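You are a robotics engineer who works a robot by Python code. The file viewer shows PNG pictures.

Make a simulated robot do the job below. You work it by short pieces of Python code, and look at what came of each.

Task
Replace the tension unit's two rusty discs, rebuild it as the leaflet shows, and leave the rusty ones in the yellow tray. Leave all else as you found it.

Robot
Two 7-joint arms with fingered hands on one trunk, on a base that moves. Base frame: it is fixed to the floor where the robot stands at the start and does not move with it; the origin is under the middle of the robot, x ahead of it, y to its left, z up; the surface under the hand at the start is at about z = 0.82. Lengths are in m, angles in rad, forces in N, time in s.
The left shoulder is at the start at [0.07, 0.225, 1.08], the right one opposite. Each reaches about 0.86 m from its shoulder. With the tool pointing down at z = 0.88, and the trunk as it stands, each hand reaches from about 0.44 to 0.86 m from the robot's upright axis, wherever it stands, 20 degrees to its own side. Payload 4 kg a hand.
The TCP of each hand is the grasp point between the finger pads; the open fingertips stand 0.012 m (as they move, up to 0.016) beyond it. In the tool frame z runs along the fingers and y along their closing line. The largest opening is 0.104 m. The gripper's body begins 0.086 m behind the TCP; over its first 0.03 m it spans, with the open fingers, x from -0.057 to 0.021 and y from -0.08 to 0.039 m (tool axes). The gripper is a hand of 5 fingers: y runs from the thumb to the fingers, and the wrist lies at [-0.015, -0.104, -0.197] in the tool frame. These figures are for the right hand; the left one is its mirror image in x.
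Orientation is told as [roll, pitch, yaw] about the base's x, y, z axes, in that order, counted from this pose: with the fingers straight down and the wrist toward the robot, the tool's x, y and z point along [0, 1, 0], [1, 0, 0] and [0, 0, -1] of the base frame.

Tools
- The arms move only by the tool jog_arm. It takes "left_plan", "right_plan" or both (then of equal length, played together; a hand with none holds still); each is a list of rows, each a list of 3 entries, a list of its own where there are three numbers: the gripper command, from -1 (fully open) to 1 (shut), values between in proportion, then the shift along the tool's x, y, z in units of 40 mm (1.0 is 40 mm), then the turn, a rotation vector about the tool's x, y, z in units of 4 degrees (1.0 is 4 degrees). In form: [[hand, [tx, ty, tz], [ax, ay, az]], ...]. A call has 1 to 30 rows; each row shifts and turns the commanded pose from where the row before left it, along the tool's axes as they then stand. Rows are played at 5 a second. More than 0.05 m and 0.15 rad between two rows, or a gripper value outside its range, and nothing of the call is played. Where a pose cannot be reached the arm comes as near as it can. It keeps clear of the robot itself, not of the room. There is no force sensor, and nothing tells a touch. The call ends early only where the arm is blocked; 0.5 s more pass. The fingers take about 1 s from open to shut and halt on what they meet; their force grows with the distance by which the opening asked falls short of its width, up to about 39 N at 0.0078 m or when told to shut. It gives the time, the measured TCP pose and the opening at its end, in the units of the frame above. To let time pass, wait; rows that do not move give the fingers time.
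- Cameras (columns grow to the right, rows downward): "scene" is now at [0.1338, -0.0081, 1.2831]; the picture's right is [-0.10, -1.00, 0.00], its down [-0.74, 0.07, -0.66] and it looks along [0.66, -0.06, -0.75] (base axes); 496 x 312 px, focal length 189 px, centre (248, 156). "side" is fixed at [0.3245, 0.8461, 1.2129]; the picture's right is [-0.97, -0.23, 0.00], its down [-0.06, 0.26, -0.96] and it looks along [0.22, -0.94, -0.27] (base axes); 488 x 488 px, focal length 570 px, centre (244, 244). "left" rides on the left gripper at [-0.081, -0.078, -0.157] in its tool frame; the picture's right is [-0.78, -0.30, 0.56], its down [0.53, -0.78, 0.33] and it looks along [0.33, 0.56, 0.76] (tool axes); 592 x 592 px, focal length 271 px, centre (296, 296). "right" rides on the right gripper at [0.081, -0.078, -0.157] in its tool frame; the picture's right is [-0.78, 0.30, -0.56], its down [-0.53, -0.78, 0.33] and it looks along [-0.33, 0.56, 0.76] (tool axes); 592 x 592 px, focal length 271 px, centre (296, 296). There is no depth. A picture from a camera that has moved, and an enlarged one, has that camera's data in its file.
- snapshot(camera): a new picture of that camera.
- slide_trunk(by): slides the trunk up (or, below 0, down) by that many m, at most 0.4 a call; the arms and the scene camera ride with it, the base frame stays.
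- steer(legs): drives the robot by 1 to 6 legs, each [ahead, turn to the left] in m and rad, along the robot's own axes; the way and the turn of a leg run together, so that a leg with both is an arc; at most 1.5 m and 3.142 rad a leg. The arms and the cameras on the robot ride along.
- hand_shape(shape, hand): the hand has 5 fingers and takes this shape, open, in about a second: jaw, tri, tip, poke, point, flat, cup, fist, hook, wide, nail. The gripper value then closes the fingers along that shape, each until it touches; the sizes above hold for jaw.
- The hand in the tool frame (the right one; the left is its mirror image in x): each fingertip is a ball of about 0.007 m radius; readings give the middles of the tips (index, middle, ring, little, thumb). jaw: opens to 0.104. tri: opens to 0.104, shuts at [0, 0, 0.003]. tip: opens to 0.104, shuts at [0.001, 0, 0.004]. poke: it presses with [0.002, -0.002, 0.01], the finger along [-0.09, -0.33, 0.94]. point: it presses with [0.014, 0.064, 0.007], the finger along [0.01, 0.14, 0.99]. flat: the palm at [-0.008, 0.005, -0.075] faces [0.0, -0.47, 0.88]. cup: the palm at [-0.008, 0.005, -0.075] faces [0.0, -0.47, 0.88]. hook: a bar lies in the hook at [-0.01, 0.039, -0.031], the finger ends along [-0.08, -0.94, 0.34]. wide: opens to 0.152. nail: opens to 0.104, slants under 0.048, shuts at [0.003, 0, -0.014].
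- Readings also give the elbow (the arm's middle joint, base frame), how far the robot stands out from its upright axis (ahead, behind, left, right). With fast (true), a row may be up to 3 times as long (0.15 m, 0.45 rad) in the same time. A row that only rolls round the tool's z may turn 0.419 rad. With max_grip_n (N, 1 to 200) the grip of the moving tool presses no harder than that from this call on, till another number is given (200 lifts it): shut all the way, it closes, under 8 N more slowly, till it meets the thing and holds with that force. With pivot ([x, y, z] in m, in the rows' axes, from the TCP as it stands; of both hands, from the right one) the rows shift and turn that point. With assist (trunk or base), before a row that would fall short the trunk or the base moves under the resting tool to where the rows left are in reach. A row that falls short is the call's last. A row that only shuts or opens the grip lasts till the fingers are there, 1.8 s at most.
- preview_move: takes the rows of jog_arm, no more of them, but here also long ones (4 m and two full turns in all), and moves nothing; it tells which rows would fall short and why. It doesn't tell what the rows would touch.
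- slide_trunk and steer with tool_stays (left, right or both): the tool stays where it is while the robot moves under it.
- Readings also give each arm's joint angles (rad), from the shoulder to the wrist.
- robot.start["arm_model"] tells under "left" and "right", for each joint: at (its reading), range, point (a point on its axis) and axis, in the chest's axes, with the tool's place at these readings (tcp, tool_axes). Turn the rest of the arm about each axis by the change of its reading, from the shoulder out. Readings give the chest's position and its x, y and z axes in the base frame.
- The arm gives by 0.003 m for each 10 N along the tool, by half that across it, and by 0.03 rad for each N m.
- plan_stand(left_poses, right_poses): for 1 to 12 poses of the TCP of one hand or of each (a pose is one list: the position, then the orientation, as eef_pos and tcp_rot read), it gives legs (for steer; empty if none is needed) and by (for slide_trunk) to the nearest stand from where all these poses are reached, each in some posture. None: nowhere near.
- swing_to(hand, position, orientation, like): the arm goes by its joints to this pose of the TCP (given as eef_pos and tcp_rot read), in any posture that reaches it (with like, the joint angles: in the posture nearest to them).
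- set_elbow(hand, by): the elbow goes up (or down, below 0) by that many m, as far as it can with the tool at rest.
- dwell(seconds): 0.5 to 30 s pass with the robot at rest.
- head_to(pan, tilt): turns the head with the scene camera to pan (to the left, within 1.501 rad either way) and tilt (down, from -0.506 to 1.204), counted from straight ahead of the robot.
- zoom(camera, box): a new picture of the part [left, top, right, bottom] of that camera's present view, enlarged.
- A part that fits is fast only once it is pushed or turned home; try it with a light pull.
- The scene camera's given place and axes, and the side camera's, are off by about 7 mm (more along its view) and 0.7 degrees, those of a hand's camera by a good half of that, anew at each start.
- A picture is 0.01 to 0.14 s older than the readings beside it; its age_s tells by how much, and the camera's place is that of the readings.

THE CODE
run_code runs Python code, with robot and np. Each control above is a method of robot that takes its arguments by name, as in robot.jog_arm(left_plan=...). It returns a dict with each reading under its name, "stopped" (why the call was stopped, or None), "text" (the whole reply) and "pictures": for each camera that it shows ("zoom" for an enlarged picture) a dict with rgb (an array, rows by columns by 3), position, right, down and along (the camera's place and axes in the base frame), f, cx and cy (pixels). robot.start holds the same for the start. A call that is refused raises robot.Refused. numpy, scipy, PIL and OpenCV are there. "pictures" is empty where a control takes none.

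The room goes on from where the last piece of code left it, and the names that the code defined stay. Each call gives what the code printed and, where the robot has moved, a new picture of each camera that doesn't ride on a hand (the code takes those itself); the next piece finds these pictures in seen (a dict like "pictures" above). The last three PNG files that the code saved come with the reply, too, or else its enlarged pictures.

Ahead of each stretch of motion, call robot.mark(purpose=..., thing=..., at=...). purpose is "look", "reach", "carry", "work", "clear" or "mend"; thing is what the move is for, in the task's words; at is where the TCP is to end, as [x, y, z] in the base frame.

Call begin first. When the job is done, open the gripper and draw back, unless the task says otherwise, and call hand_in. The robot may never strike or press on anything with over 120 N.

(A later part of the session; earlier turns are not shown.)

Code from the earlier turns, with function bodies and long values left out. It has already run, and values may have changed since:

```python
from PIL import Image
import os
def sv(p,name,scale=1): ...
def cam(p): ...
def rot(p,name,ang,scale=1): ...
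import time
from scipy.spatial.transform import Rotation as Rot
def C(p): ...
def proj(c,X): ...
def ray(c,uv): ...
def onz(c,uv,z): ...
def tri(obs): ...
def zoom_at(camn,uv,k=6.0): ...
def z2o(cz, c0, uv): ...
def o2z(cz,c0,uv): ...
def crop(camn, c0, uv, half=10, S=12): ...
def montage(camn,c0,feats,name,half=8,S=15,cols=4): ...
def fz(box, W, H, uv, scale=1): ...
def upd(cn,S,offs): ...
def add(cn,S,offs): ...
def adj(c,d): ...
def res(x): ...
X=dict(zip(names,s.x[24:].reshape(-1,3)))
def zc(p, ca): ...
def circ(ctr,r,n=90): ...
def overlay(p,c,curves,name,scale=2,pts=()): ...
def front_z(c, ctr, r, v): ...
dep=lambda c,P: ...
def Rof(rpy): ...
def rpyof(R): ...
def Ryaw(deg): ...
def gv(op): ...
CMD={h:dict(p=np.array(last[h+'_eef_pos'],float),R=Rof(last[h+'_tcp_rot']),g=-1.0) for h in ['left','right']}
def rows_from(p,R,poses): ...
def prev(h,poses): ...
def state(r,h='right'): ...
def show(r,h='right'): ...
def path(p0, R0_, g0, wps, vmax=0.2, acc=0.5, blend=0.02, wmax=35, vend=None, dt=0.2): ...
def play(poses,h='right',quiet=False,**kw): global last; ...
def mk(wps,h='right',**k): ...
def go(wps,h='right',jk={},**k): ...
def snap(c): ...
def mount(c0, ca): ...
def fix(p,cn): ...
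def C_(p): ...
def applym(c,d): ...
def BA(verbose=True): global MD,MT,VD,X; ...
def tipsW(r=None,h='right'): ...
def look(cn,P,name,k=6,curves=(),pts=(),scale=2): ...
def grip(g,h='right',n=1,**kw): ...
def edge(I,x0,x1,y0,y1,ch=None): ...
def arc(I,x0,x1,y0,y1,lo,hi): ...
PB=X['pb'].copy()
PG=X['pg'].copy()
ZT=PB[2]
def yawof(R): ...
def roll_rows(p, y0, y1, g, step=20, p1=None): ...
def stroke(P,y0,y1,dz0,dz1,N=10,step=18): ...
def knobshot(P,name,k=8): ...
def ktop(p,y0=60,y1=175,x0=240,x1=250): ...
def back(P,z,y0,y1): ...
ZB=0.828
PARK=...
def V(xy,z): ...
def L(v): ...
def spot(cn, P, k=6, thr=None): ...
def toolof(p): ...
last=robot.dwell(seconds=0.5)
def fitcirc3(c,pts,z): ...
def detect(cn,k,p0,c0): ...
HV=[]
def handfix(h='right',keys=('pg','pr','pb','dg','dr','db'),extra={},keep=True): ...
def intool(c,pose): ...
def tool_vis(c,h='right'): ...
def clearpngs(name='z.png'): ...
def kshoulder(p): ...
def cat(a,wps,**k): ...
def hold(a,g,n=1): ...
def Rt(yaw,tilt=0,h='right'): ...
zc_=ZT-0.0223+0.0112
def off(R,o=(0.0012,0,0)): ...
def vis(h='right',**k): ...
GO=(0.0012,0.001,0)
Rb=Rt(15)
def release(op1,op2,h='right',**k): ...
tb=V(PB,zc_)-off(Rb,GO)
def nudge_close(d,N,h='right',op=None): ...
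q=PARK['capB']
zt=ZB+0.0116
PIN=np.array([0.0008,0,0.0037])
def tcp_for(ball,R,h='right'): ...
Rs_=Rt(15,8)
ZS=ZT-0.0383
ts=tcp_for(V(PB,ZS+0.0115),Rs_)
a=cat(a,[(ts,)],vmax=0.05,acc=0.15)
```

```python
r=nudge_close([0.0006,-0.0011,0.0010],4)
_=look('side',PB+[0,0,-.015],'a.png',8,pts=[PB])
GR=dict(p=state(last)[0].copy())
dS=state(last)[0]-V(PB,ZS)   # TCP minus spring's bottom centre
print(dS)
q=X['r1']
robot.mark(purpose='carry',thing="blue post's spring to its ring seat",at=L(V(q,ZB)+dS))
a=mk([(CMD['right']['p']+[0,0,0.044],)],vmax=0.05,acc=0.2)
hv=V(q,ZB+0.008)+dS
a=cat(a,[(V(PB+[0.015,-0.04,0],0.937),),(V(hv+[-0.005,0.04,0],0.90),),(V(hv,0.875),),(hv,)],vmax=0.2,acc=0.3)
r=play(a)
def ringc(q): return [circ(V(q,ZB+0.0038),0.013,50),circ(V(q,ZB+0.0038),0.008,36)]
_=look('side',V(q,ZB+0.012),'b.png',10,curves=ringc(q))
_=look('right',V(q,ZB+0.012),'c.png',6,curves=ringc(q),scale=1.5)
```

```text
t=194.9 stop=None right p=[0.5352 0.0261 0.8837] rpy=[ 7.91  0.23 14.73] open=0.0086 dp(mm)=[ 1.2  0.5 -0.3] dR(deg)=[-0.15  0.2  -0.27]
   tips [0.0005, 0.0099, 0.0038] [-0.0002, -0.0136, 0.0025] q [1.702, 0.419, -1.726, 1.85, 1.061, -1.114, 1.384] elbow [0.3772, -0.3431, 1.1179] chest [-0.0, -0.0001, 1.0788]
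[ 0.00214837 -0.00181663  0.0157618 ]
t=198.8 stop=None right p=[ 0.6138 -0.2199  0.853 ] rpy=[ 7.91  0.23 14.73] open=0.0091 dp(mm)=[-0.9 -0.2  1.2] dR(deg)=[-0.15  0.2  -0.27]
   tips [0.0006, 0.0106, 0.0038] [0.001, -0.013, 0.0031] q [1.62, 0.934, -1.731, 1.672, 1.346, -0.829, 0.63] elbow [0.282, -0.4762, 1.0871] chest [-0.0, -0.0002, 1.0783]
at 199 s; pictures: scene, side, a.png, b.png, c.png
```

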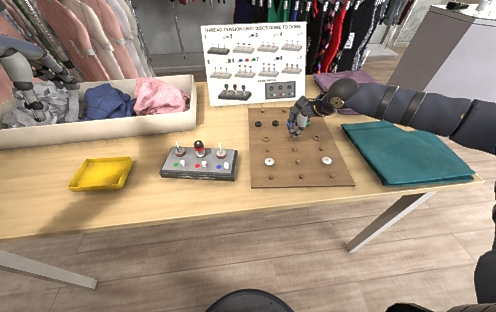

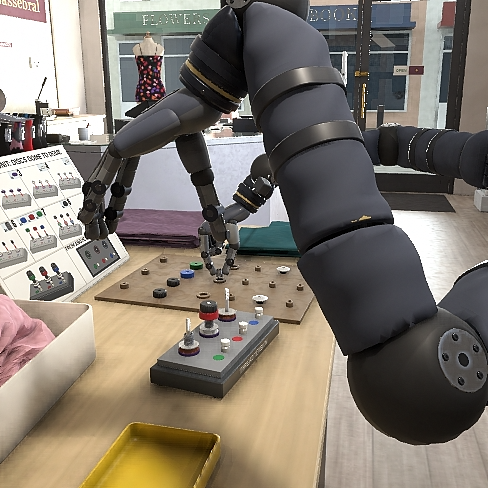

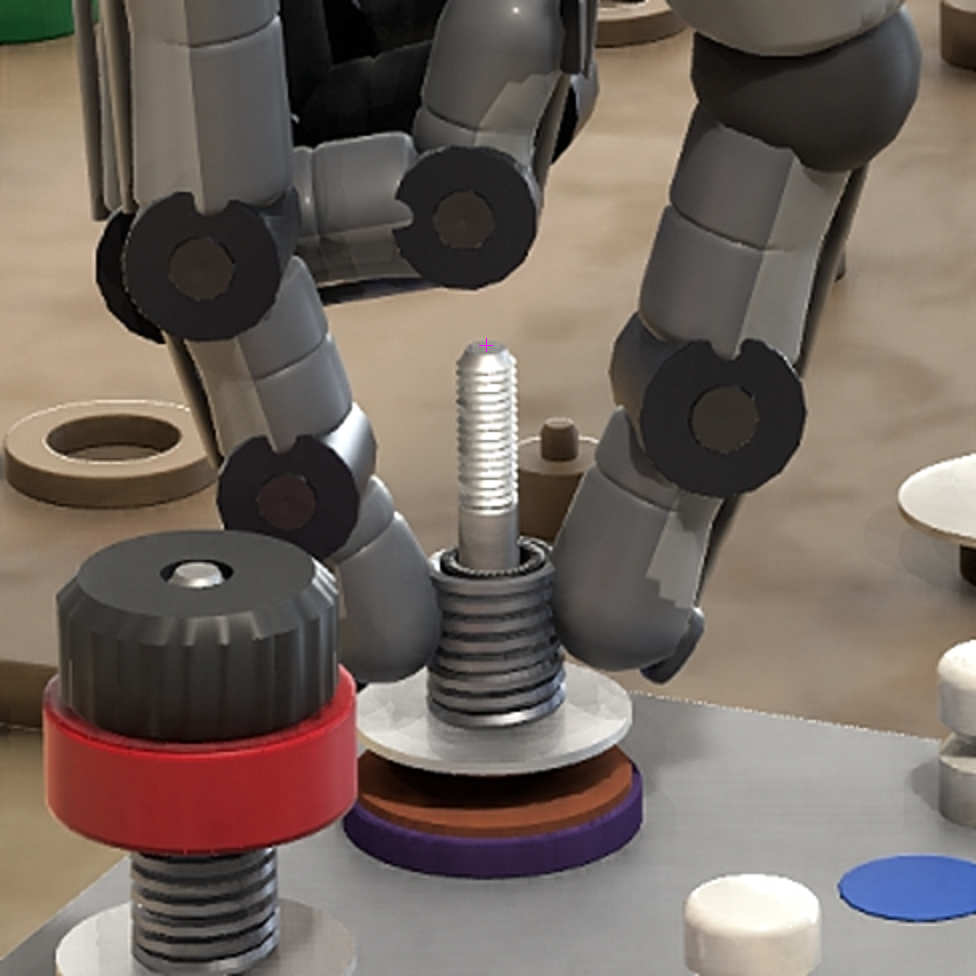

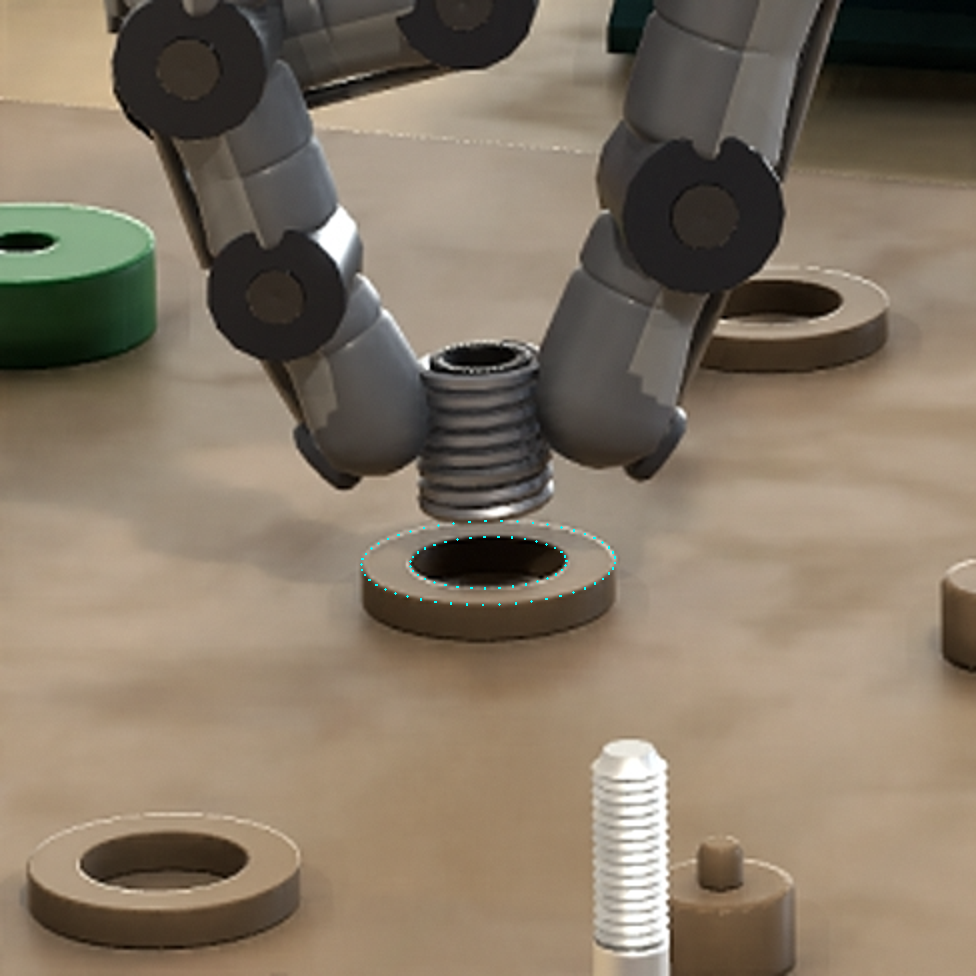

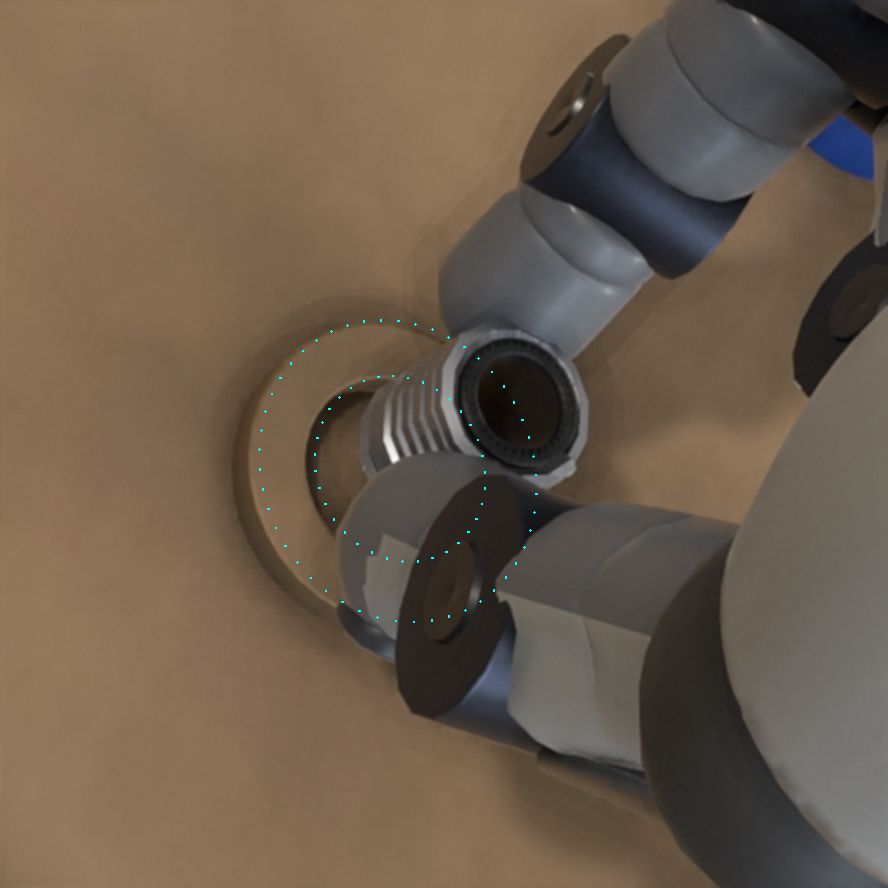

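```python
from scipy.ndimage import gaussian_filter,map_coordinates
from scipy.optimize import minimize
class View:
    def __init__(s,cn,P,k,c0=None,sg=1.2):
        c0=c0 or fix(snap(cn),cn); s.cn=cn; s.p=zoom_at(cn,proj(c0,P),k); s.c=dict(C(s.p),pos=c0['pos'].copy(),R=c0['R'].copy())
        I=np.log(np.asarray(s.p['rgb']).astype(float)+25)
        s.gx=gaussian_filter(I,(sg,sg,0),order=(0,1,0)); s.gy=gaussian_filter(I,(sg,sg,0),order=(1,0,0))
    def score(s,cu,cap=0.06):
        uv=proj(s.c,cu); t=np.gradient(uv,axis=0); n=np.c_[t[:,1],-t[:,0]]; n/=np.linalg.norm(n,axis=1)[:,None]+1e-9
        co=[uv[:,1]-.5,uv[:,0]-.5]; e=0
        for ch in range(3): e=e+(map_coordinates(s.gx[...,ch],co,order=1)*n[:,0]+map_coordinates(s.gy[...,ch],co,order=1)*n[:,1])**2
        return np.tanh(np.sqrt(e/3)/cap).mean()
def circ3(ctr,r,dz=0,tilt=(0,0),near=None,n=64):
    if near is None: a=np.linspace(0,2*np.pi,n,endpoint=False)
    else: a0=np.arctan2(near[1]-ctr[1],near[0]-ctr[0]); a=a0+np.linspace(-1.3,1.3,n//2)
    Q=Rot.from_rotvec([tilt[0],tilt[1],0]).as_matrix()
    return np.asarray(ctr)+np.c_[r*np.cos(a),r*np.sin(a),np.full(len(a),dz)]@Q.T
def curves(model,P,v,tilt=(0,0)): return [circ3(P,r,dz,tilt,v.c['pos'] if half else None) for r,dz,half in model]
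def fitm(model,P,views,rng=0.003,fz=True,ft=False,step=0.0005):
    P=np.asarray(P,float)
    sc=lambda Q,t=(0,0):sum(v.score(cu) for v in views for cu in curves(model,Q,v,t))
    g=np.arange(-rng,rng+1e-9,step); cand=[P+[a,b,c] for a in g for b in g for c in (g if fz else [0])]
    if fz and len(views)>1:
        best=None
        # coarse search, one thread of cheap scores
        S_=[sc(Q) for Q in cand]
    else: S_=[sc(Q) for Q in cand]
    Q=cand[int(np.argmax(S_))]
    def un(x): return Q+np.r_[x[:2],x[2] if fz else 0]*0.001,(x[3:5]*0.05 if ft else (0,0))
    x0=np.zeros(5); s=minimize(lambda x:-sc(*un(x)),x0,method='Nelder-Mead',options=dict(initial_simplex=np.vstack([x0,0.3*np.eye(5)]),xatol=0.01,fatol=1e-4))
    Q_,t=un(s.x); return Q_,np.array(t),-s.fun/len(model)/len(views)
def sheet(items,name,size=640):
    im=Image.new('RGB',(size*len(items),size))
    for i,(v,cu,pts) in enumerate(items):
        sc=size/v.p['rgb'].shape[1]; overlay(v.p,v.c,cu,'_t.png',scale=sc,pts=pts); im.paste(Image.open('_t.png'),(size*i,0))
    os.remove('_t.png'); im.save(name)
M_RING=[(0.0128,0,False),(0.0081,0,False)]
M_SPR=[(0.0039,0,False),(0.0054,0,False)]
t0=time.time()
vs=View('side',V(q,ZB+0.012),10); vh=View('right',V(q,ZB+0.012),6)
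Rq,_,s_=fitm(M_RING,V(q,ZB+0.0038),[vh],fz=False); print('ring',np.round((Rq-V(q,ZB+0.0038))*1000,2),s_)
vh.c['pos']-=Rq-V(q,ZB+0.0038)
print(tri([(vh.c,(520/1.5,403/1.5)),(vs.c,(483/2,356/2))]))
Sp,t,s_=fitm(M_SPR,V(q,ZB+0.025),[vs,vh],step=0.0006); print('spring',np.round((Sp-V(q,ZB))*1000,2),s_,time.time()-t0)
sheet([(v,curves(M_RING,V(q,ZB+.0038),v)+curves(M_SPR+[(0.007,-0.016,True)],Sp,v),[]) for v in (vs,vh)],'a.png')
```

```text
ring [-0.96  0.58  0.  ] 0.5317777031218671
(array([ 0.61308984, -0.21847987,  0.85391216]), [0.00010882834006977273, 0.00010882834006977666])
spring [ 0.78 -0.93 25.31] 0.8684396021966494 4.298722267150879
at 199 s; pictures: a.png
```

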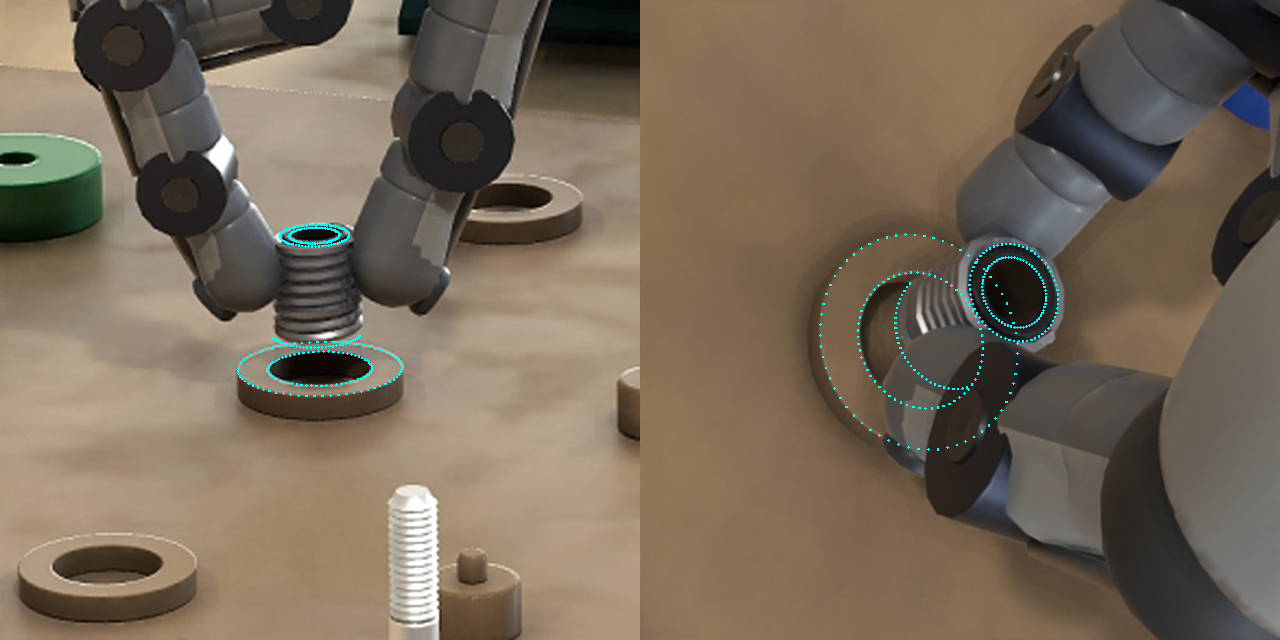

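```python
p=CMD['right']['p']+[-0.0005,0.0009,0]
r=go([(p-[0,0,0.003],),(p-[0,0,0.0092],)],vmax=0.015,acc=0.08)
def two(P,name,ks=10,kh=6,cu=[],h='right'):
    vs=View('side',P,ks); vh=View(h,P,kh); sheet([(v,cu,[]) for v in (vs,vh)],name); return vs,vh
_=two(V(q,ZB+0.012),'a.png')
```

```text
t=200.1 stop=None right p=[ 0.6138 -0.218   0.8428] rpy=[ 7.91  0.23 14.73] open=0.0088 dp(mm)=[-0.4  0.8  0.2] dR(deg)=[-0.15  0.2  -0.27]
   tips [0.0007, 0.0096, 0.004] [0.001, -0.0141, 0.0036] q [1.599, 0.929, -1.735, 1.669, 1.325, -0.81, 0.641] elbow [0.2818, -0.476, 1.0833] chest [-0.0002, -0.0001, 1.0783]
at 200 s; pictures: scene, side, a.png
```

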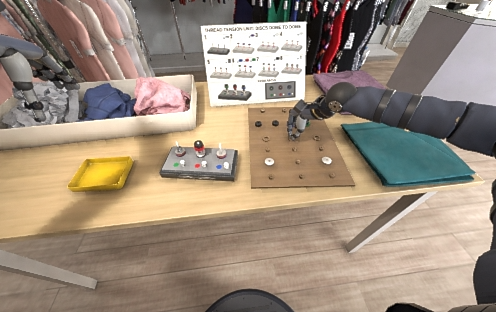

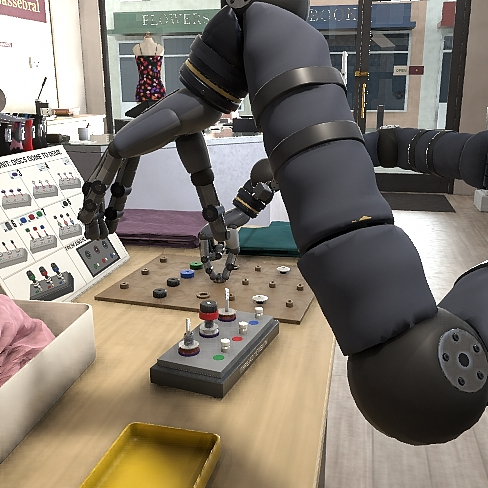

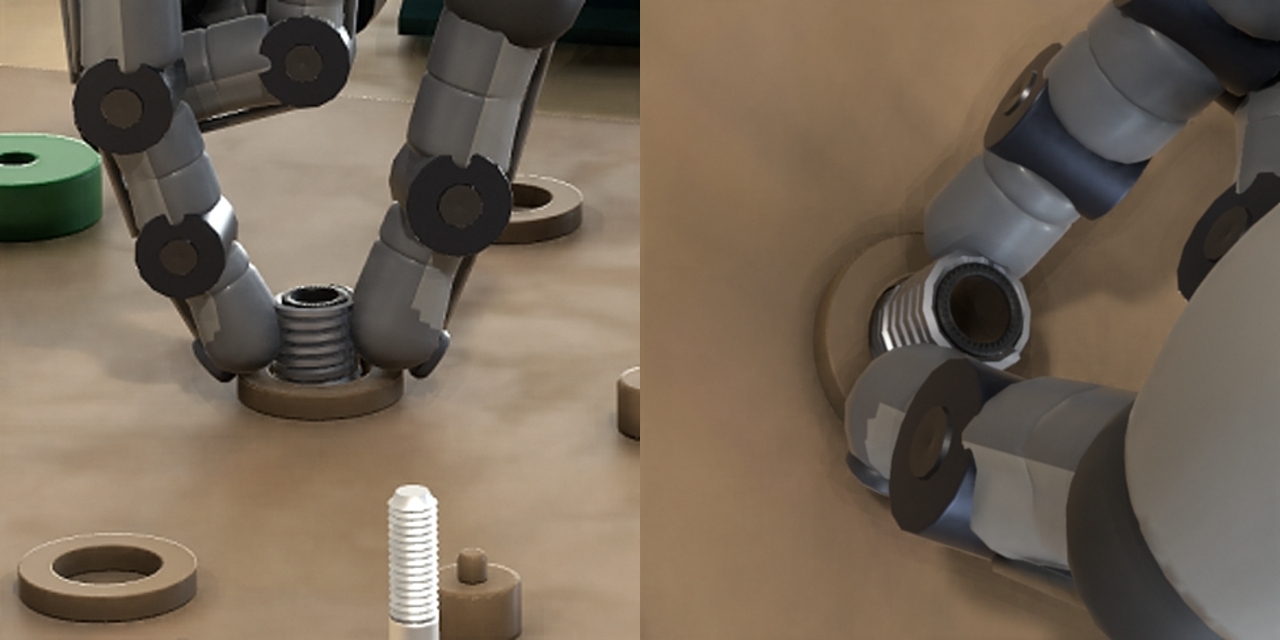

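```python
release(0.017,0.030)
Rg=Rt(25,8); ts=tcp_for(V(PG,ZS+0.0115),Rg)
robot.mark(purpose='reach',thing="green post's spring",at=L(ts))
p=CMD['right']['p']
a=mk([(V(p,0.90),),(V(PG+[0.04,-0.11,0],0.95),Rg),(V(ts,0.942),Rg),(V(ts,0.918),Rg)],vmax=0.22,acc=0.35)
a=cat(a,[(ts,)],vmax=0.05,acc=0.15)
r=play(a); c,tv,Rv=vis()
_=two(PG+[0,0,-.02],'a.png',8,4)
_=look('side',V(q,ZB+0.012),'b.png',10,scale=1)
```

```text
t=206.6 stop=None right p=[0.5568 0.1536 0.8817] rpy=[ 7.85 -0.11 24.58] open=0.0268 dp(mm)=[ 0.6  0.5 -1.3] dR(deg)=[-0.09 -0.17 -0.42]
   tips [0.0003, 0.0218, 0.0046] [0.0001, -0.0226, 0.0026] q [1.681, 0.063, -1.721, 1.454, 1.168, -1.0, 1.18] elbow [0.3994, -0.2255, 1.1108] chest [0.0001, 0.0, 1.0792]
vis-cmd [ 0.3  1.7 -2. ] ['dg', 'dr', 'db']
at 207 s; pictures: scene, side, a.png, b.png
```

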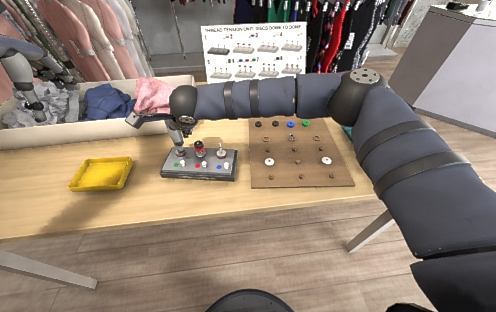

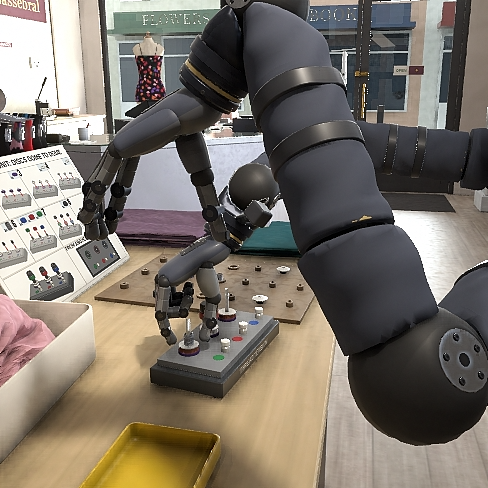

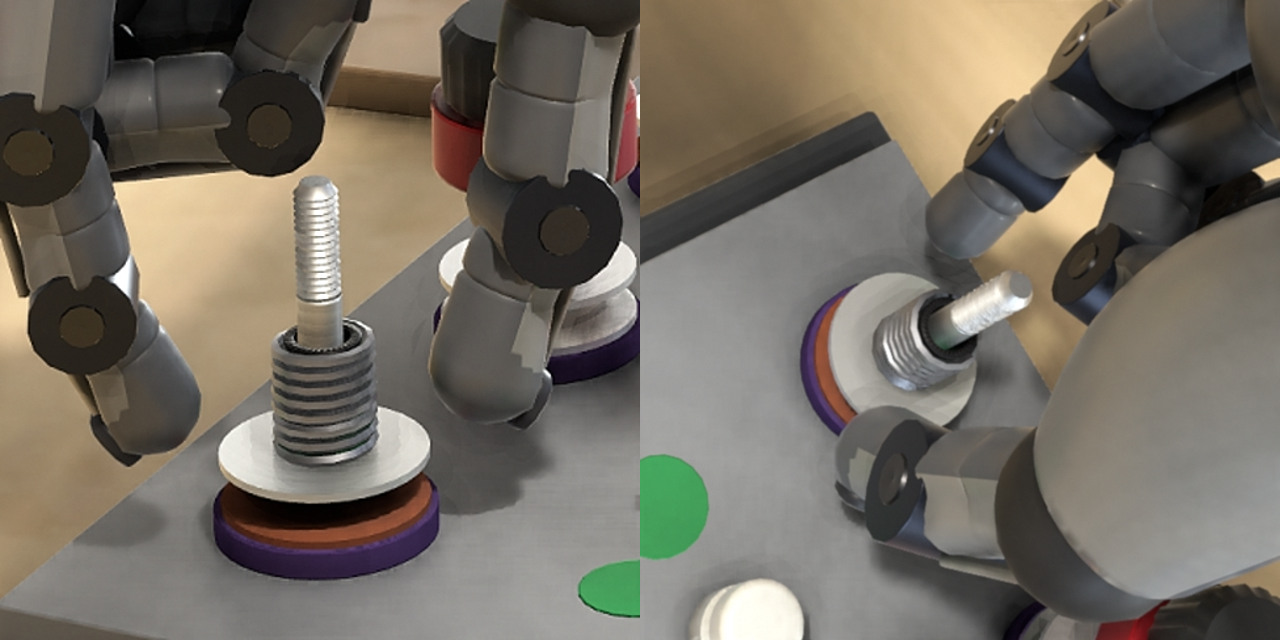

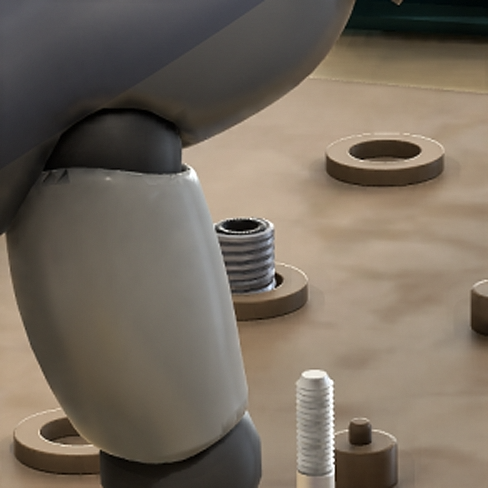

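```python
r=nudge_close([-0.0004,-0.0008,0.0013],4)
dS=state(last)[0]-V(PG,ZS); print(dS)
q=X['r0']; R2=Rt(20,8); dS=R2@Rg.T@dS
robot.mark(purpose='carry',thing="green post's spring to its ring seat",at=L(V(q,ZB)+dS))
a=mk([(CMD['right']['p']+[0,0,0.046],)],vmax=0.05,acc=0.2)
hv=V(q,ZB+0.007)+dS
a=cat(a,[(V(PG+[0.025,-0.03,0],0.942),),(V(hv+[0.0,0.06,0],0.915),R2),(V(hv,0.875),),(hv,)],vmax=0.2,acc=0.3)
r=play(a)
def spring_over(q,name):
    vs=View('side',V(q,ZB+0.012),10); vh=View('right',V(q,ZB+0.012),6)
    Rq,_,s_=fitm(M_RING,V(q,ZB+0.0038),[vh],fz=False); print('ring',np.round((Rq-V(q,ZB+0.0038))*1000,2),round(s_,2))
    vh.c['pos']-=Rq-V(q,ZB+0.0038)
    Sp,t,s_=fitm(M_SPR,V(q,ZB+0.024),[vs,vh],step=0.0006); print('spring',np.round((Sp-V(q,ZB))*1000,2),round(s_,2))
    sheet([(v,curves(M_RING,V(q,ZB+.0038),v)+curves(M_SPR+[(0.007,-0.016,True)],Sp,v),[]) for v in (vs,vh)],name); return Sp
Sp=spring_over(q,'a.png')
```

```text
t=208.1 stop=None right p=[0.555  0.1532 0.8824] rpy=[ 7.85 -0.11 24.58] open=0.0074 dp(mm)=[-0.8  0.9 -1.9] dR(deg)=[-0.09 -0.17 -0.42]
   tips [0.0012, 0.01, 0.0053] [0.0002, -0.0134, 0.0032] q [1.682, 0.066, -1.719, 1.459, 1.169, -1.004, 1.182] elbow [0.3991, -0.226, 1.1151] chest [0.0001, 0.0, 1.0792]
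[-0.00063424 -0.00105743  0.0144618 ]
t=212.0 stop=None right p=[ 0.6198 -0.127   0.8487] rpy=[ 7.85  0.17 20.05] open=0.0073 dp(mm)=[ 0.3  2.  -0.8] dR(deg)=[-0.2   0.11  0.05]
   tips [0.0012, 0.01, 0.0053] [0.0002, -0.0134, 0.0032] q [1.613, 0.731, -1.738, 1.635, 1.288, -0.831, 0.731] elbow [0.3298, -0.4296, 1.0865] chest [0.0001, -0.0001, 1.0785]
ring [-1.22 -0.56  0.  ] 0.4
spring [-1.12  0.4  22.97] 0.85
at 212 s; pictures: scene, side, a.png
```

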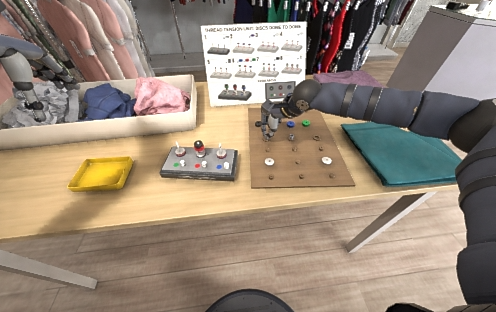

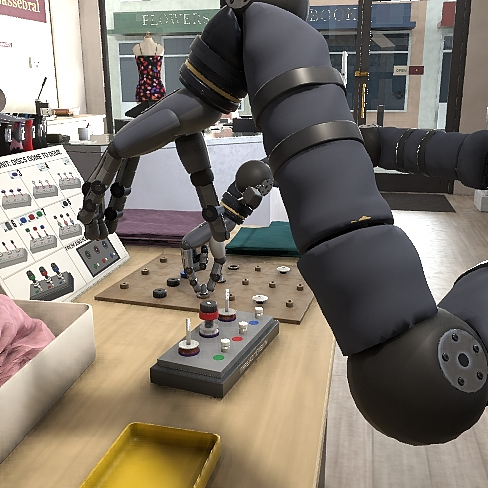

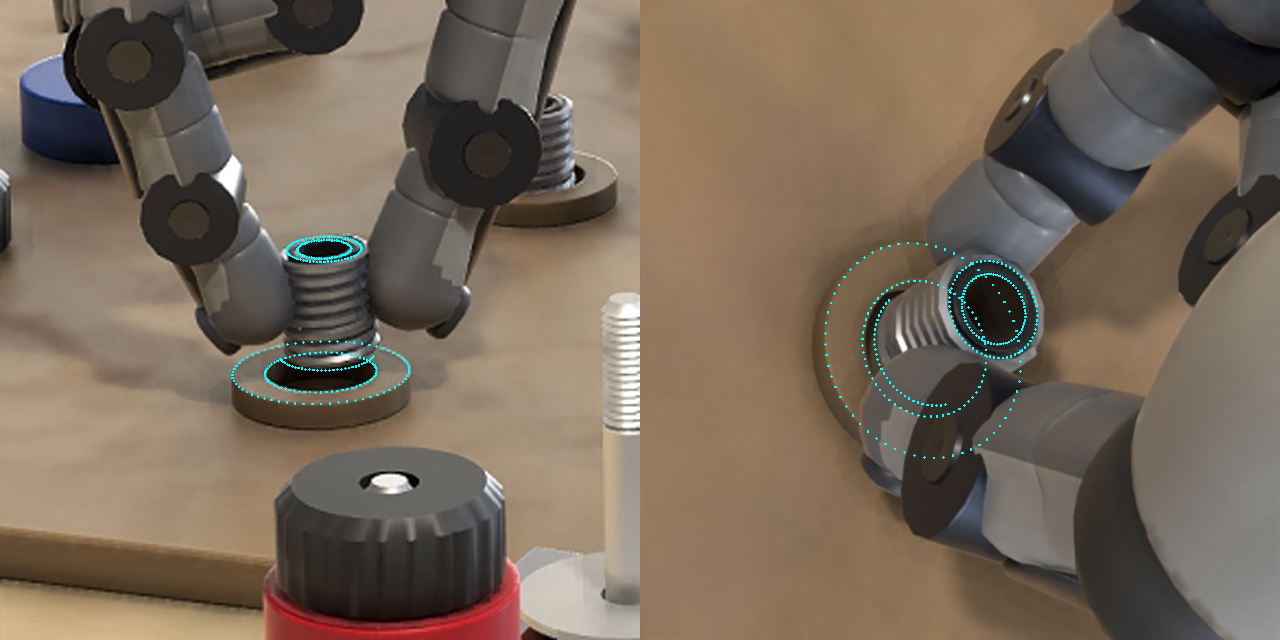

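```python
p=CMD['right']['p']+[0.0015,0.0,0]
r=go([(p-[0,0,0.001],),(p-[0,0,0.0063],)],vmax=0.012,acc=0.08)
_=two(V(q,ZB+0.012),'a.png')
```

```text
t=213.1 stop=None right p=[ 0.6205 -0.1285  0.8418] rpy=[ 7.73  0.06 20.05] open=0.0071 dp(mm)=[-0.5  0.5 -1.4] dR(deg)=[-0.27 -0.04  0.05]
   tips [0.0006, 0.0098, 0.0037] [0.0, -0.014, 0.0029] q [1.602, 0.728, -1.74, 1.627, 1.281, -0.82, 0.731] elbow [0.3281, -0.4308, 1.0843] chest [0.0001, -0.0001, 1.0785]
at 213 s; pictures: scene, side, a.png
```

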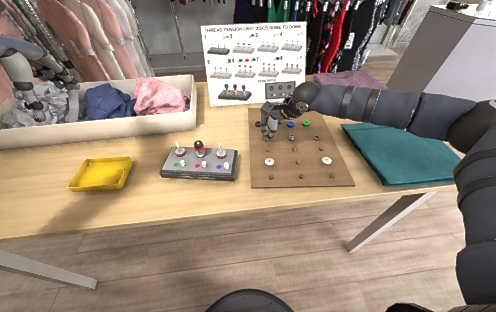

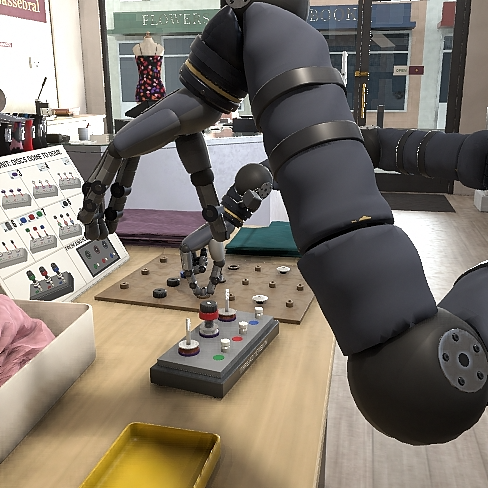

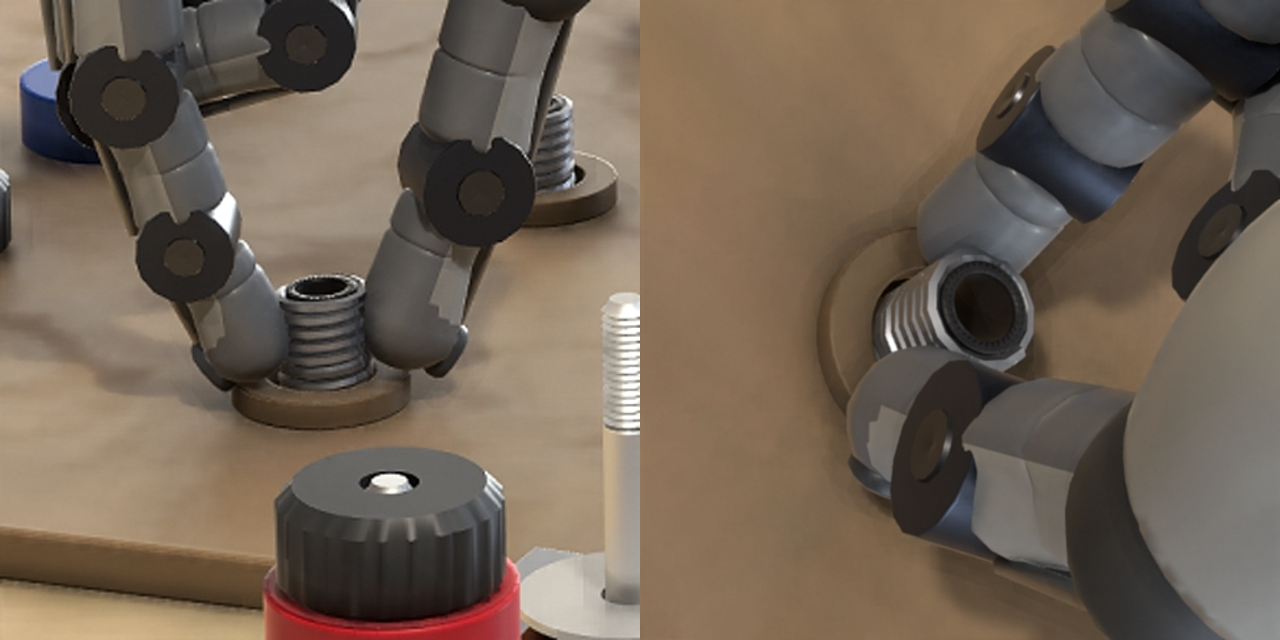

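```python
release(0.017,0.030)
ZU=ZT-0.0389   # middle of the upper disc's rim
Rg=Rt(22,8); ts=tcp_for(V(PG,ZU),Rg)+[0,-0.0008,0.001]
robot.mark(purpose='reach',thing="green post's upper disc",at=L(ts))
p=CMD['right']['p']
a=mk([(V(p,0.90),),(V(PG+[0.04,-0.10,0],0.95),Rg,gv(0.040)),(V(ts,0.942),Rg),(V(ts,0.915),Rg)],vmax=0.22,acc=0.35)
a=cat(a,[(ts,)],vmax=0.05,acc=0.15)
r=play(a)
M_POST=[(0.002,0,False)]
def vis(h='right',posts=('pg','pb')):
    p0=snap(h); c0=fix(p0,h); ex={}
    for k in posts:
        uv=proj(c0,X[k])
        if np.linalg.norm(X[k][:2]-CMD[h]['p'][:2])<0.01 and CMD[h]['p'][2]<ZT-0.005:
            # the felt's lower edge and the post fix the near field
            v=View(h,X[k]-[0,0,.03],4,c0); Q,_,s_=fitm([(0.015,-0.0502,True)],X[k],[v],rng=0.002,fz=False)
    c,p0=handfix(h); tv,Rv=tool_vis(c,h); print('vis-cmd',np.round((tv-CMD[h]['p'])*1000,1),list(HV[-1]['obs'])); return c,tv,Rv
c,tv,Rv=vis(posts=())
R_=CMD['right']['R']; e=R_[:,1]
_=look('side',V(PG,ZU+0.008),'a.png',8,pts=[V(PG,ZU)+s*e*d for s in (1,-1) for d in (0.014,0.020)])
_=look('right',V(PG,ZU+0.012),'b.png',4,pts=[V(PG,ZU)+s*e*d for s in (1,-1) for d in (0.014,0.027)],scale=1.5)
```

```text
t=219.1 stop=None right p=[0.5563 0.155  0.8713] rpy=[ 8.08  0.06 21.6 ] open=0.0363 dp(mm)=[ 0.2  2.8 -0.6] dR(deg)=[ 0.05  0.08 -0.4 ]
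   tips [0.0007, 0.0275, 0.0052] [0.0006, -0.0284, 0.0032] q [1.679, 0.049, -1.752, 1.456, 1.14, -1.004, 1.262] elbow [0.3994, -0.2228, 1.112] chest [-0.0006, 0.0004, 1.0785]
vis-cmd [-0.5  2.3 -0.8] ['dg', 'dr', 'db']
at 219 s; pictures: scene, side, a.png, b.png
```

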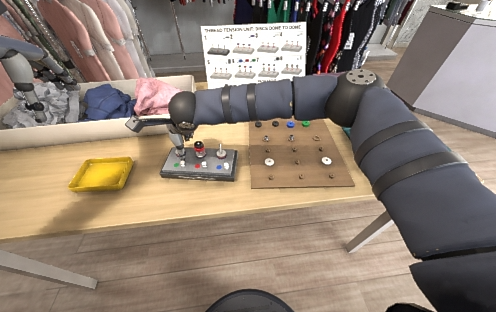

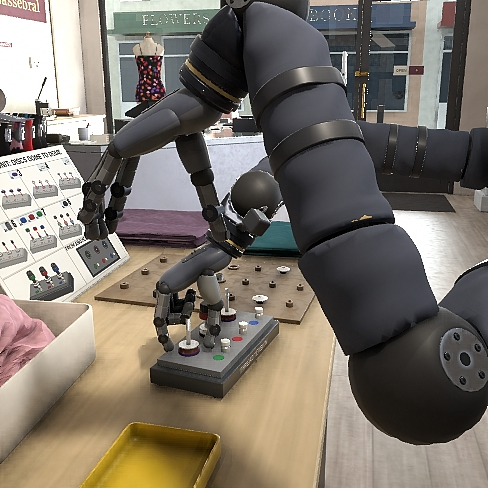

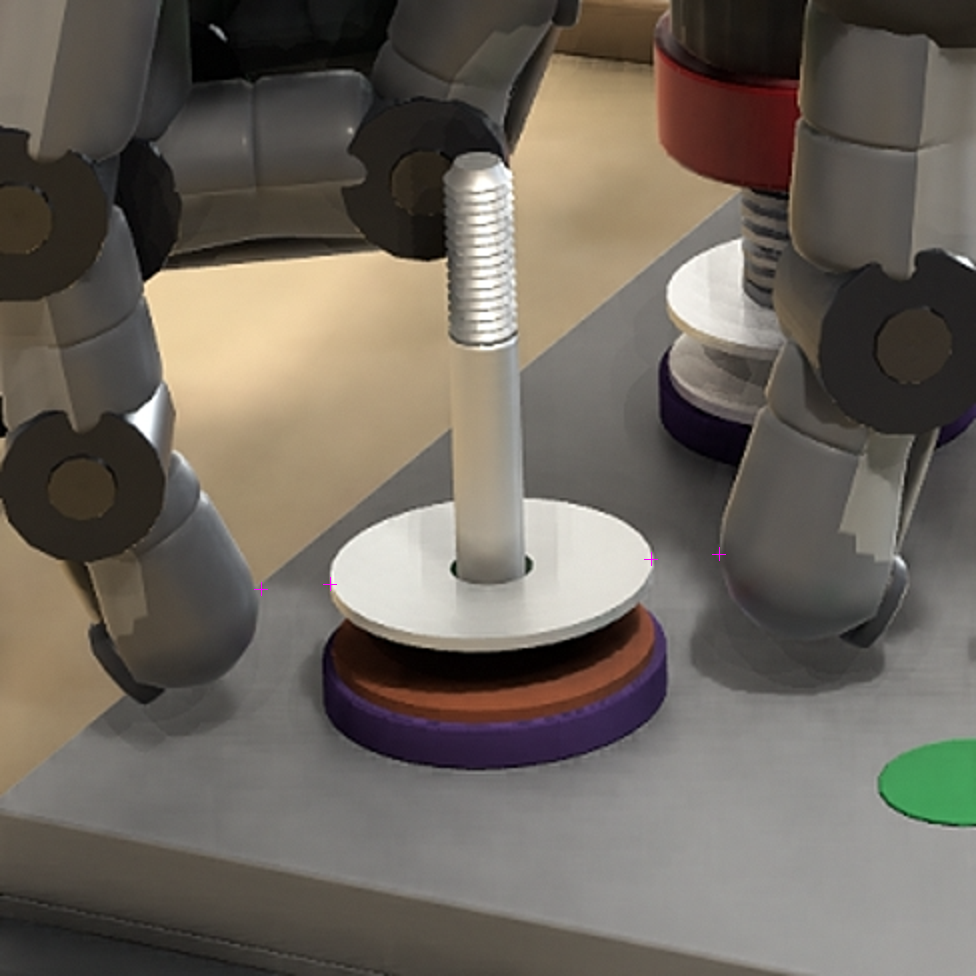

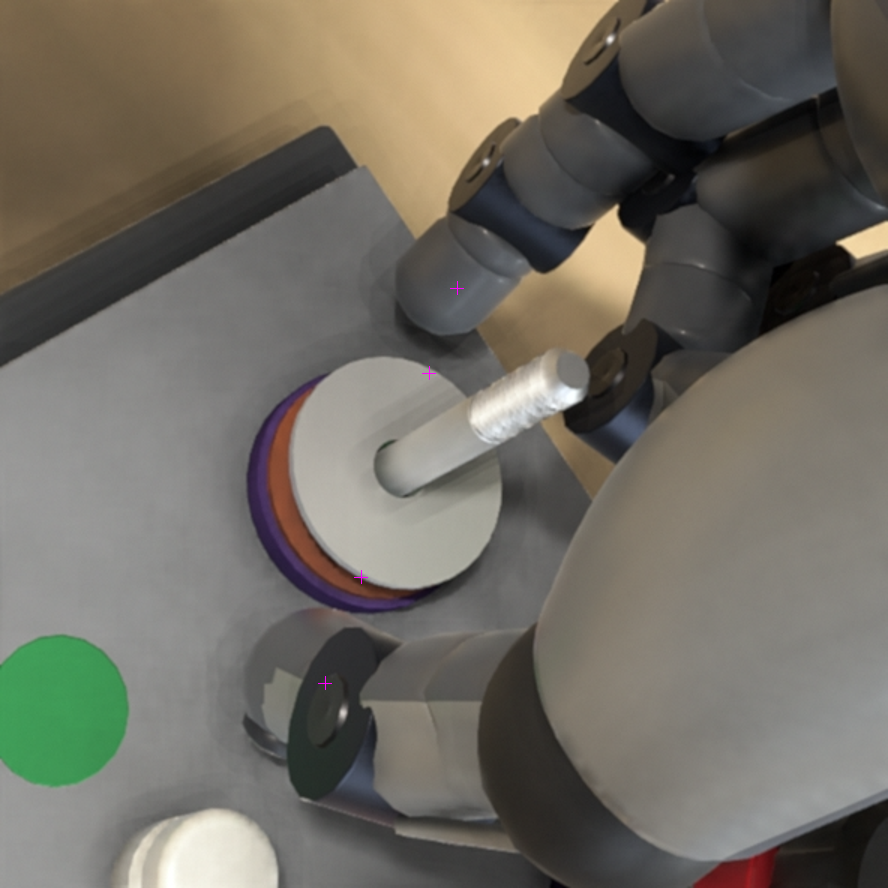

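```python
r=nudge_close([0.0003,-0.0014,0.0002],4)
_=look('side',V(PG,ZU+0.008),'a.png',8)
_=look('right',V(PG,ZU+0.012),'b.png',5,scale=1.5)
```

```text
t=220.6 stop=None right p=[0.5561 0.1522 0.8711] rpy=[ 8.02  0.06 21.6 ] open=0.0237 dp(mm)=[-0.3  1.4 -1. ] dR(deg)=[-0.    0.06 -0.4 ]
   tips [-0.0004, 0.0169, 0.0042] [0.0008, -0.0192, 0.0036] q [1.679, 0.056, -1.752, 1.459, 1.14, -1.004, 1.26] elbow [0.3975, -0.2235, 1.1135] chest [-0.0007, 0.0004, 1.0785]
at 221 s; pictures: scene, side, a.png, b.png
```

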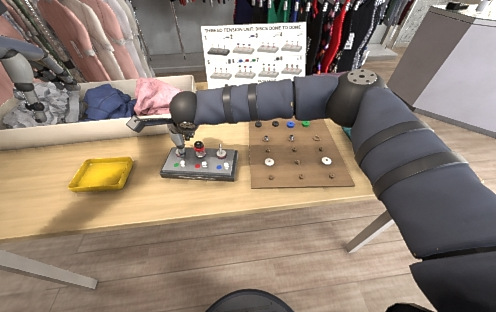

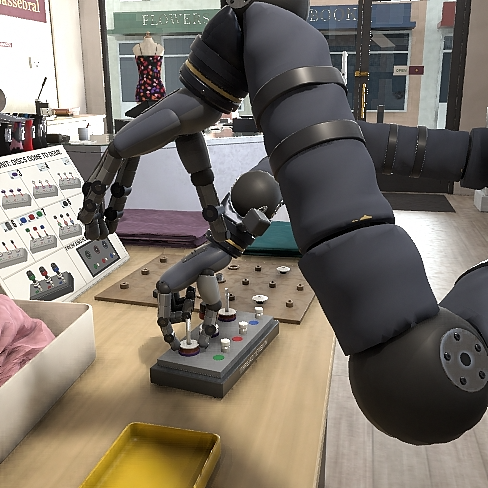

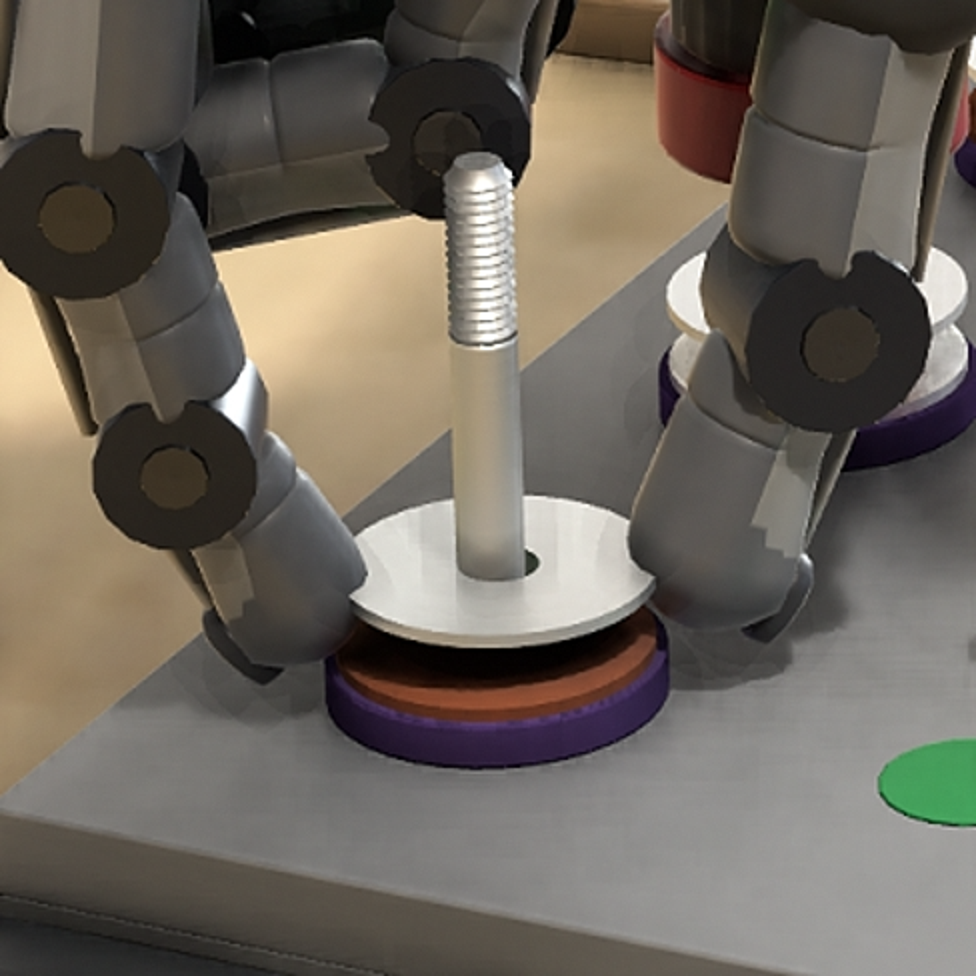

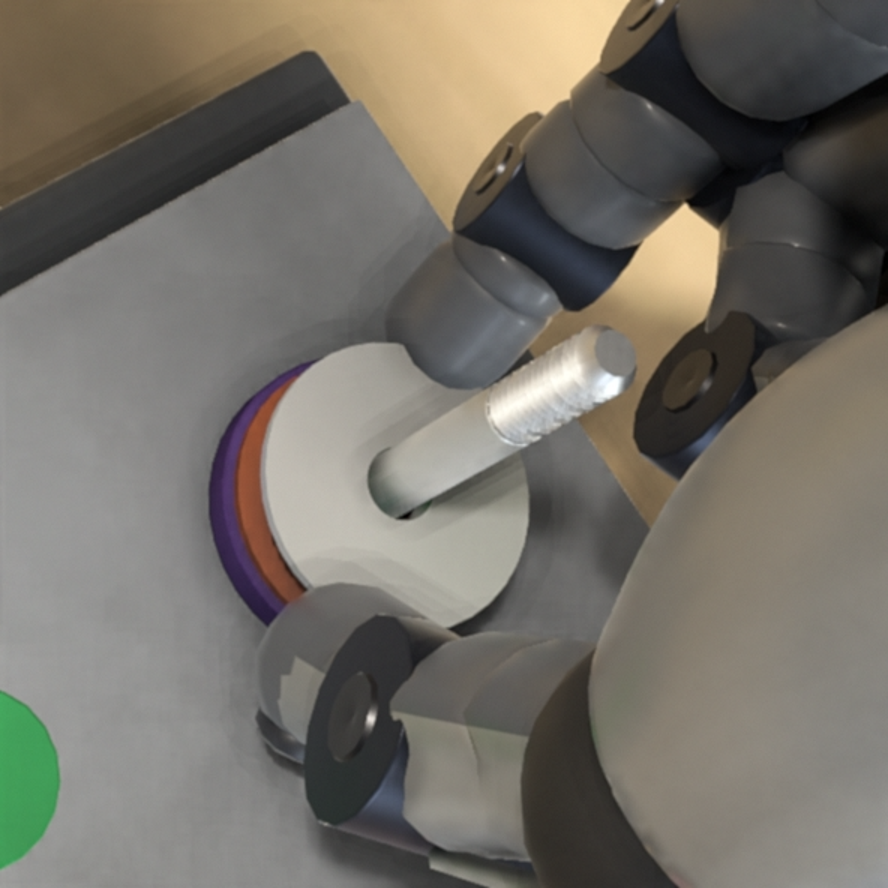

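```python
e=CMD['right']['R'][:,1]
p=CMD['right']['p']+e*0.0007
q=X['u0']
dU=state(last)[0]-(V(PG,ZU)-e*0.0007); print(dU)
robot.mark(purpose='carry',thing="green post's upper disc to its peg",at=L(V(q,ZB+0.0114)+dU))
r=go([(p+[0,0,0.002],),(p+[0,0,0.050],)],vmax=0.04,acc=0.15)
M_UD=[(0.014,0,False),(0.0035,0,False)]
vs=View('side',V(PG,ZT+0.008),8); c,tv,Rv=vis(posts=()); vh=View('right',V(PG,ZT+0.008),5,c)
D,t,s_=fitm(M_UD,V(PG,ZU+0.0006+0.050),[vs,vh],step=0.0006,ft=True); print(np.round((D-PG)*1000,2),np.degrees(t),s_)
print('disc in tool',np.round(Rv.T@(D-tv)*1000,2))
sheet([(v,curves(M_UD,D,v,t),[]) for v in (vs,vh)],'a.png')
```

```text
[ 0.00111479 -0.0017952   0.0037618 ]
t=222.6 stop=None right p=[0.5575 0.1514 0.9202] rpy=[ 8.02  0.06 21.6 ] open=0.0236 dp(mm)=[ 0.4  0.3 -1.9] dR(deg)=[-0.    0.06 -0.4 ]
   tips [-0.0004, 0.0169, 0.0042] [0.0008, -0.0192, 0.0036] q [1.744, 0.063, -1.679, 1.45, 1.225, -1.07, 1.196] elbow [0.397, -0.2248, 1.1317] chest [-0.0006, 0.0004, 1.0784]
vis-cmd [ 0.7  1.1 -1.1] ['pr', 'dg', 'dr', 'db']
[ 1.11 -0.87 11.43] [ 0.22747045 -1.95487421] 0.7205647067989307
disc in tool [ 1.04 -0.51  3.42]
at 223 s; pictures: scene, side, a.png
```

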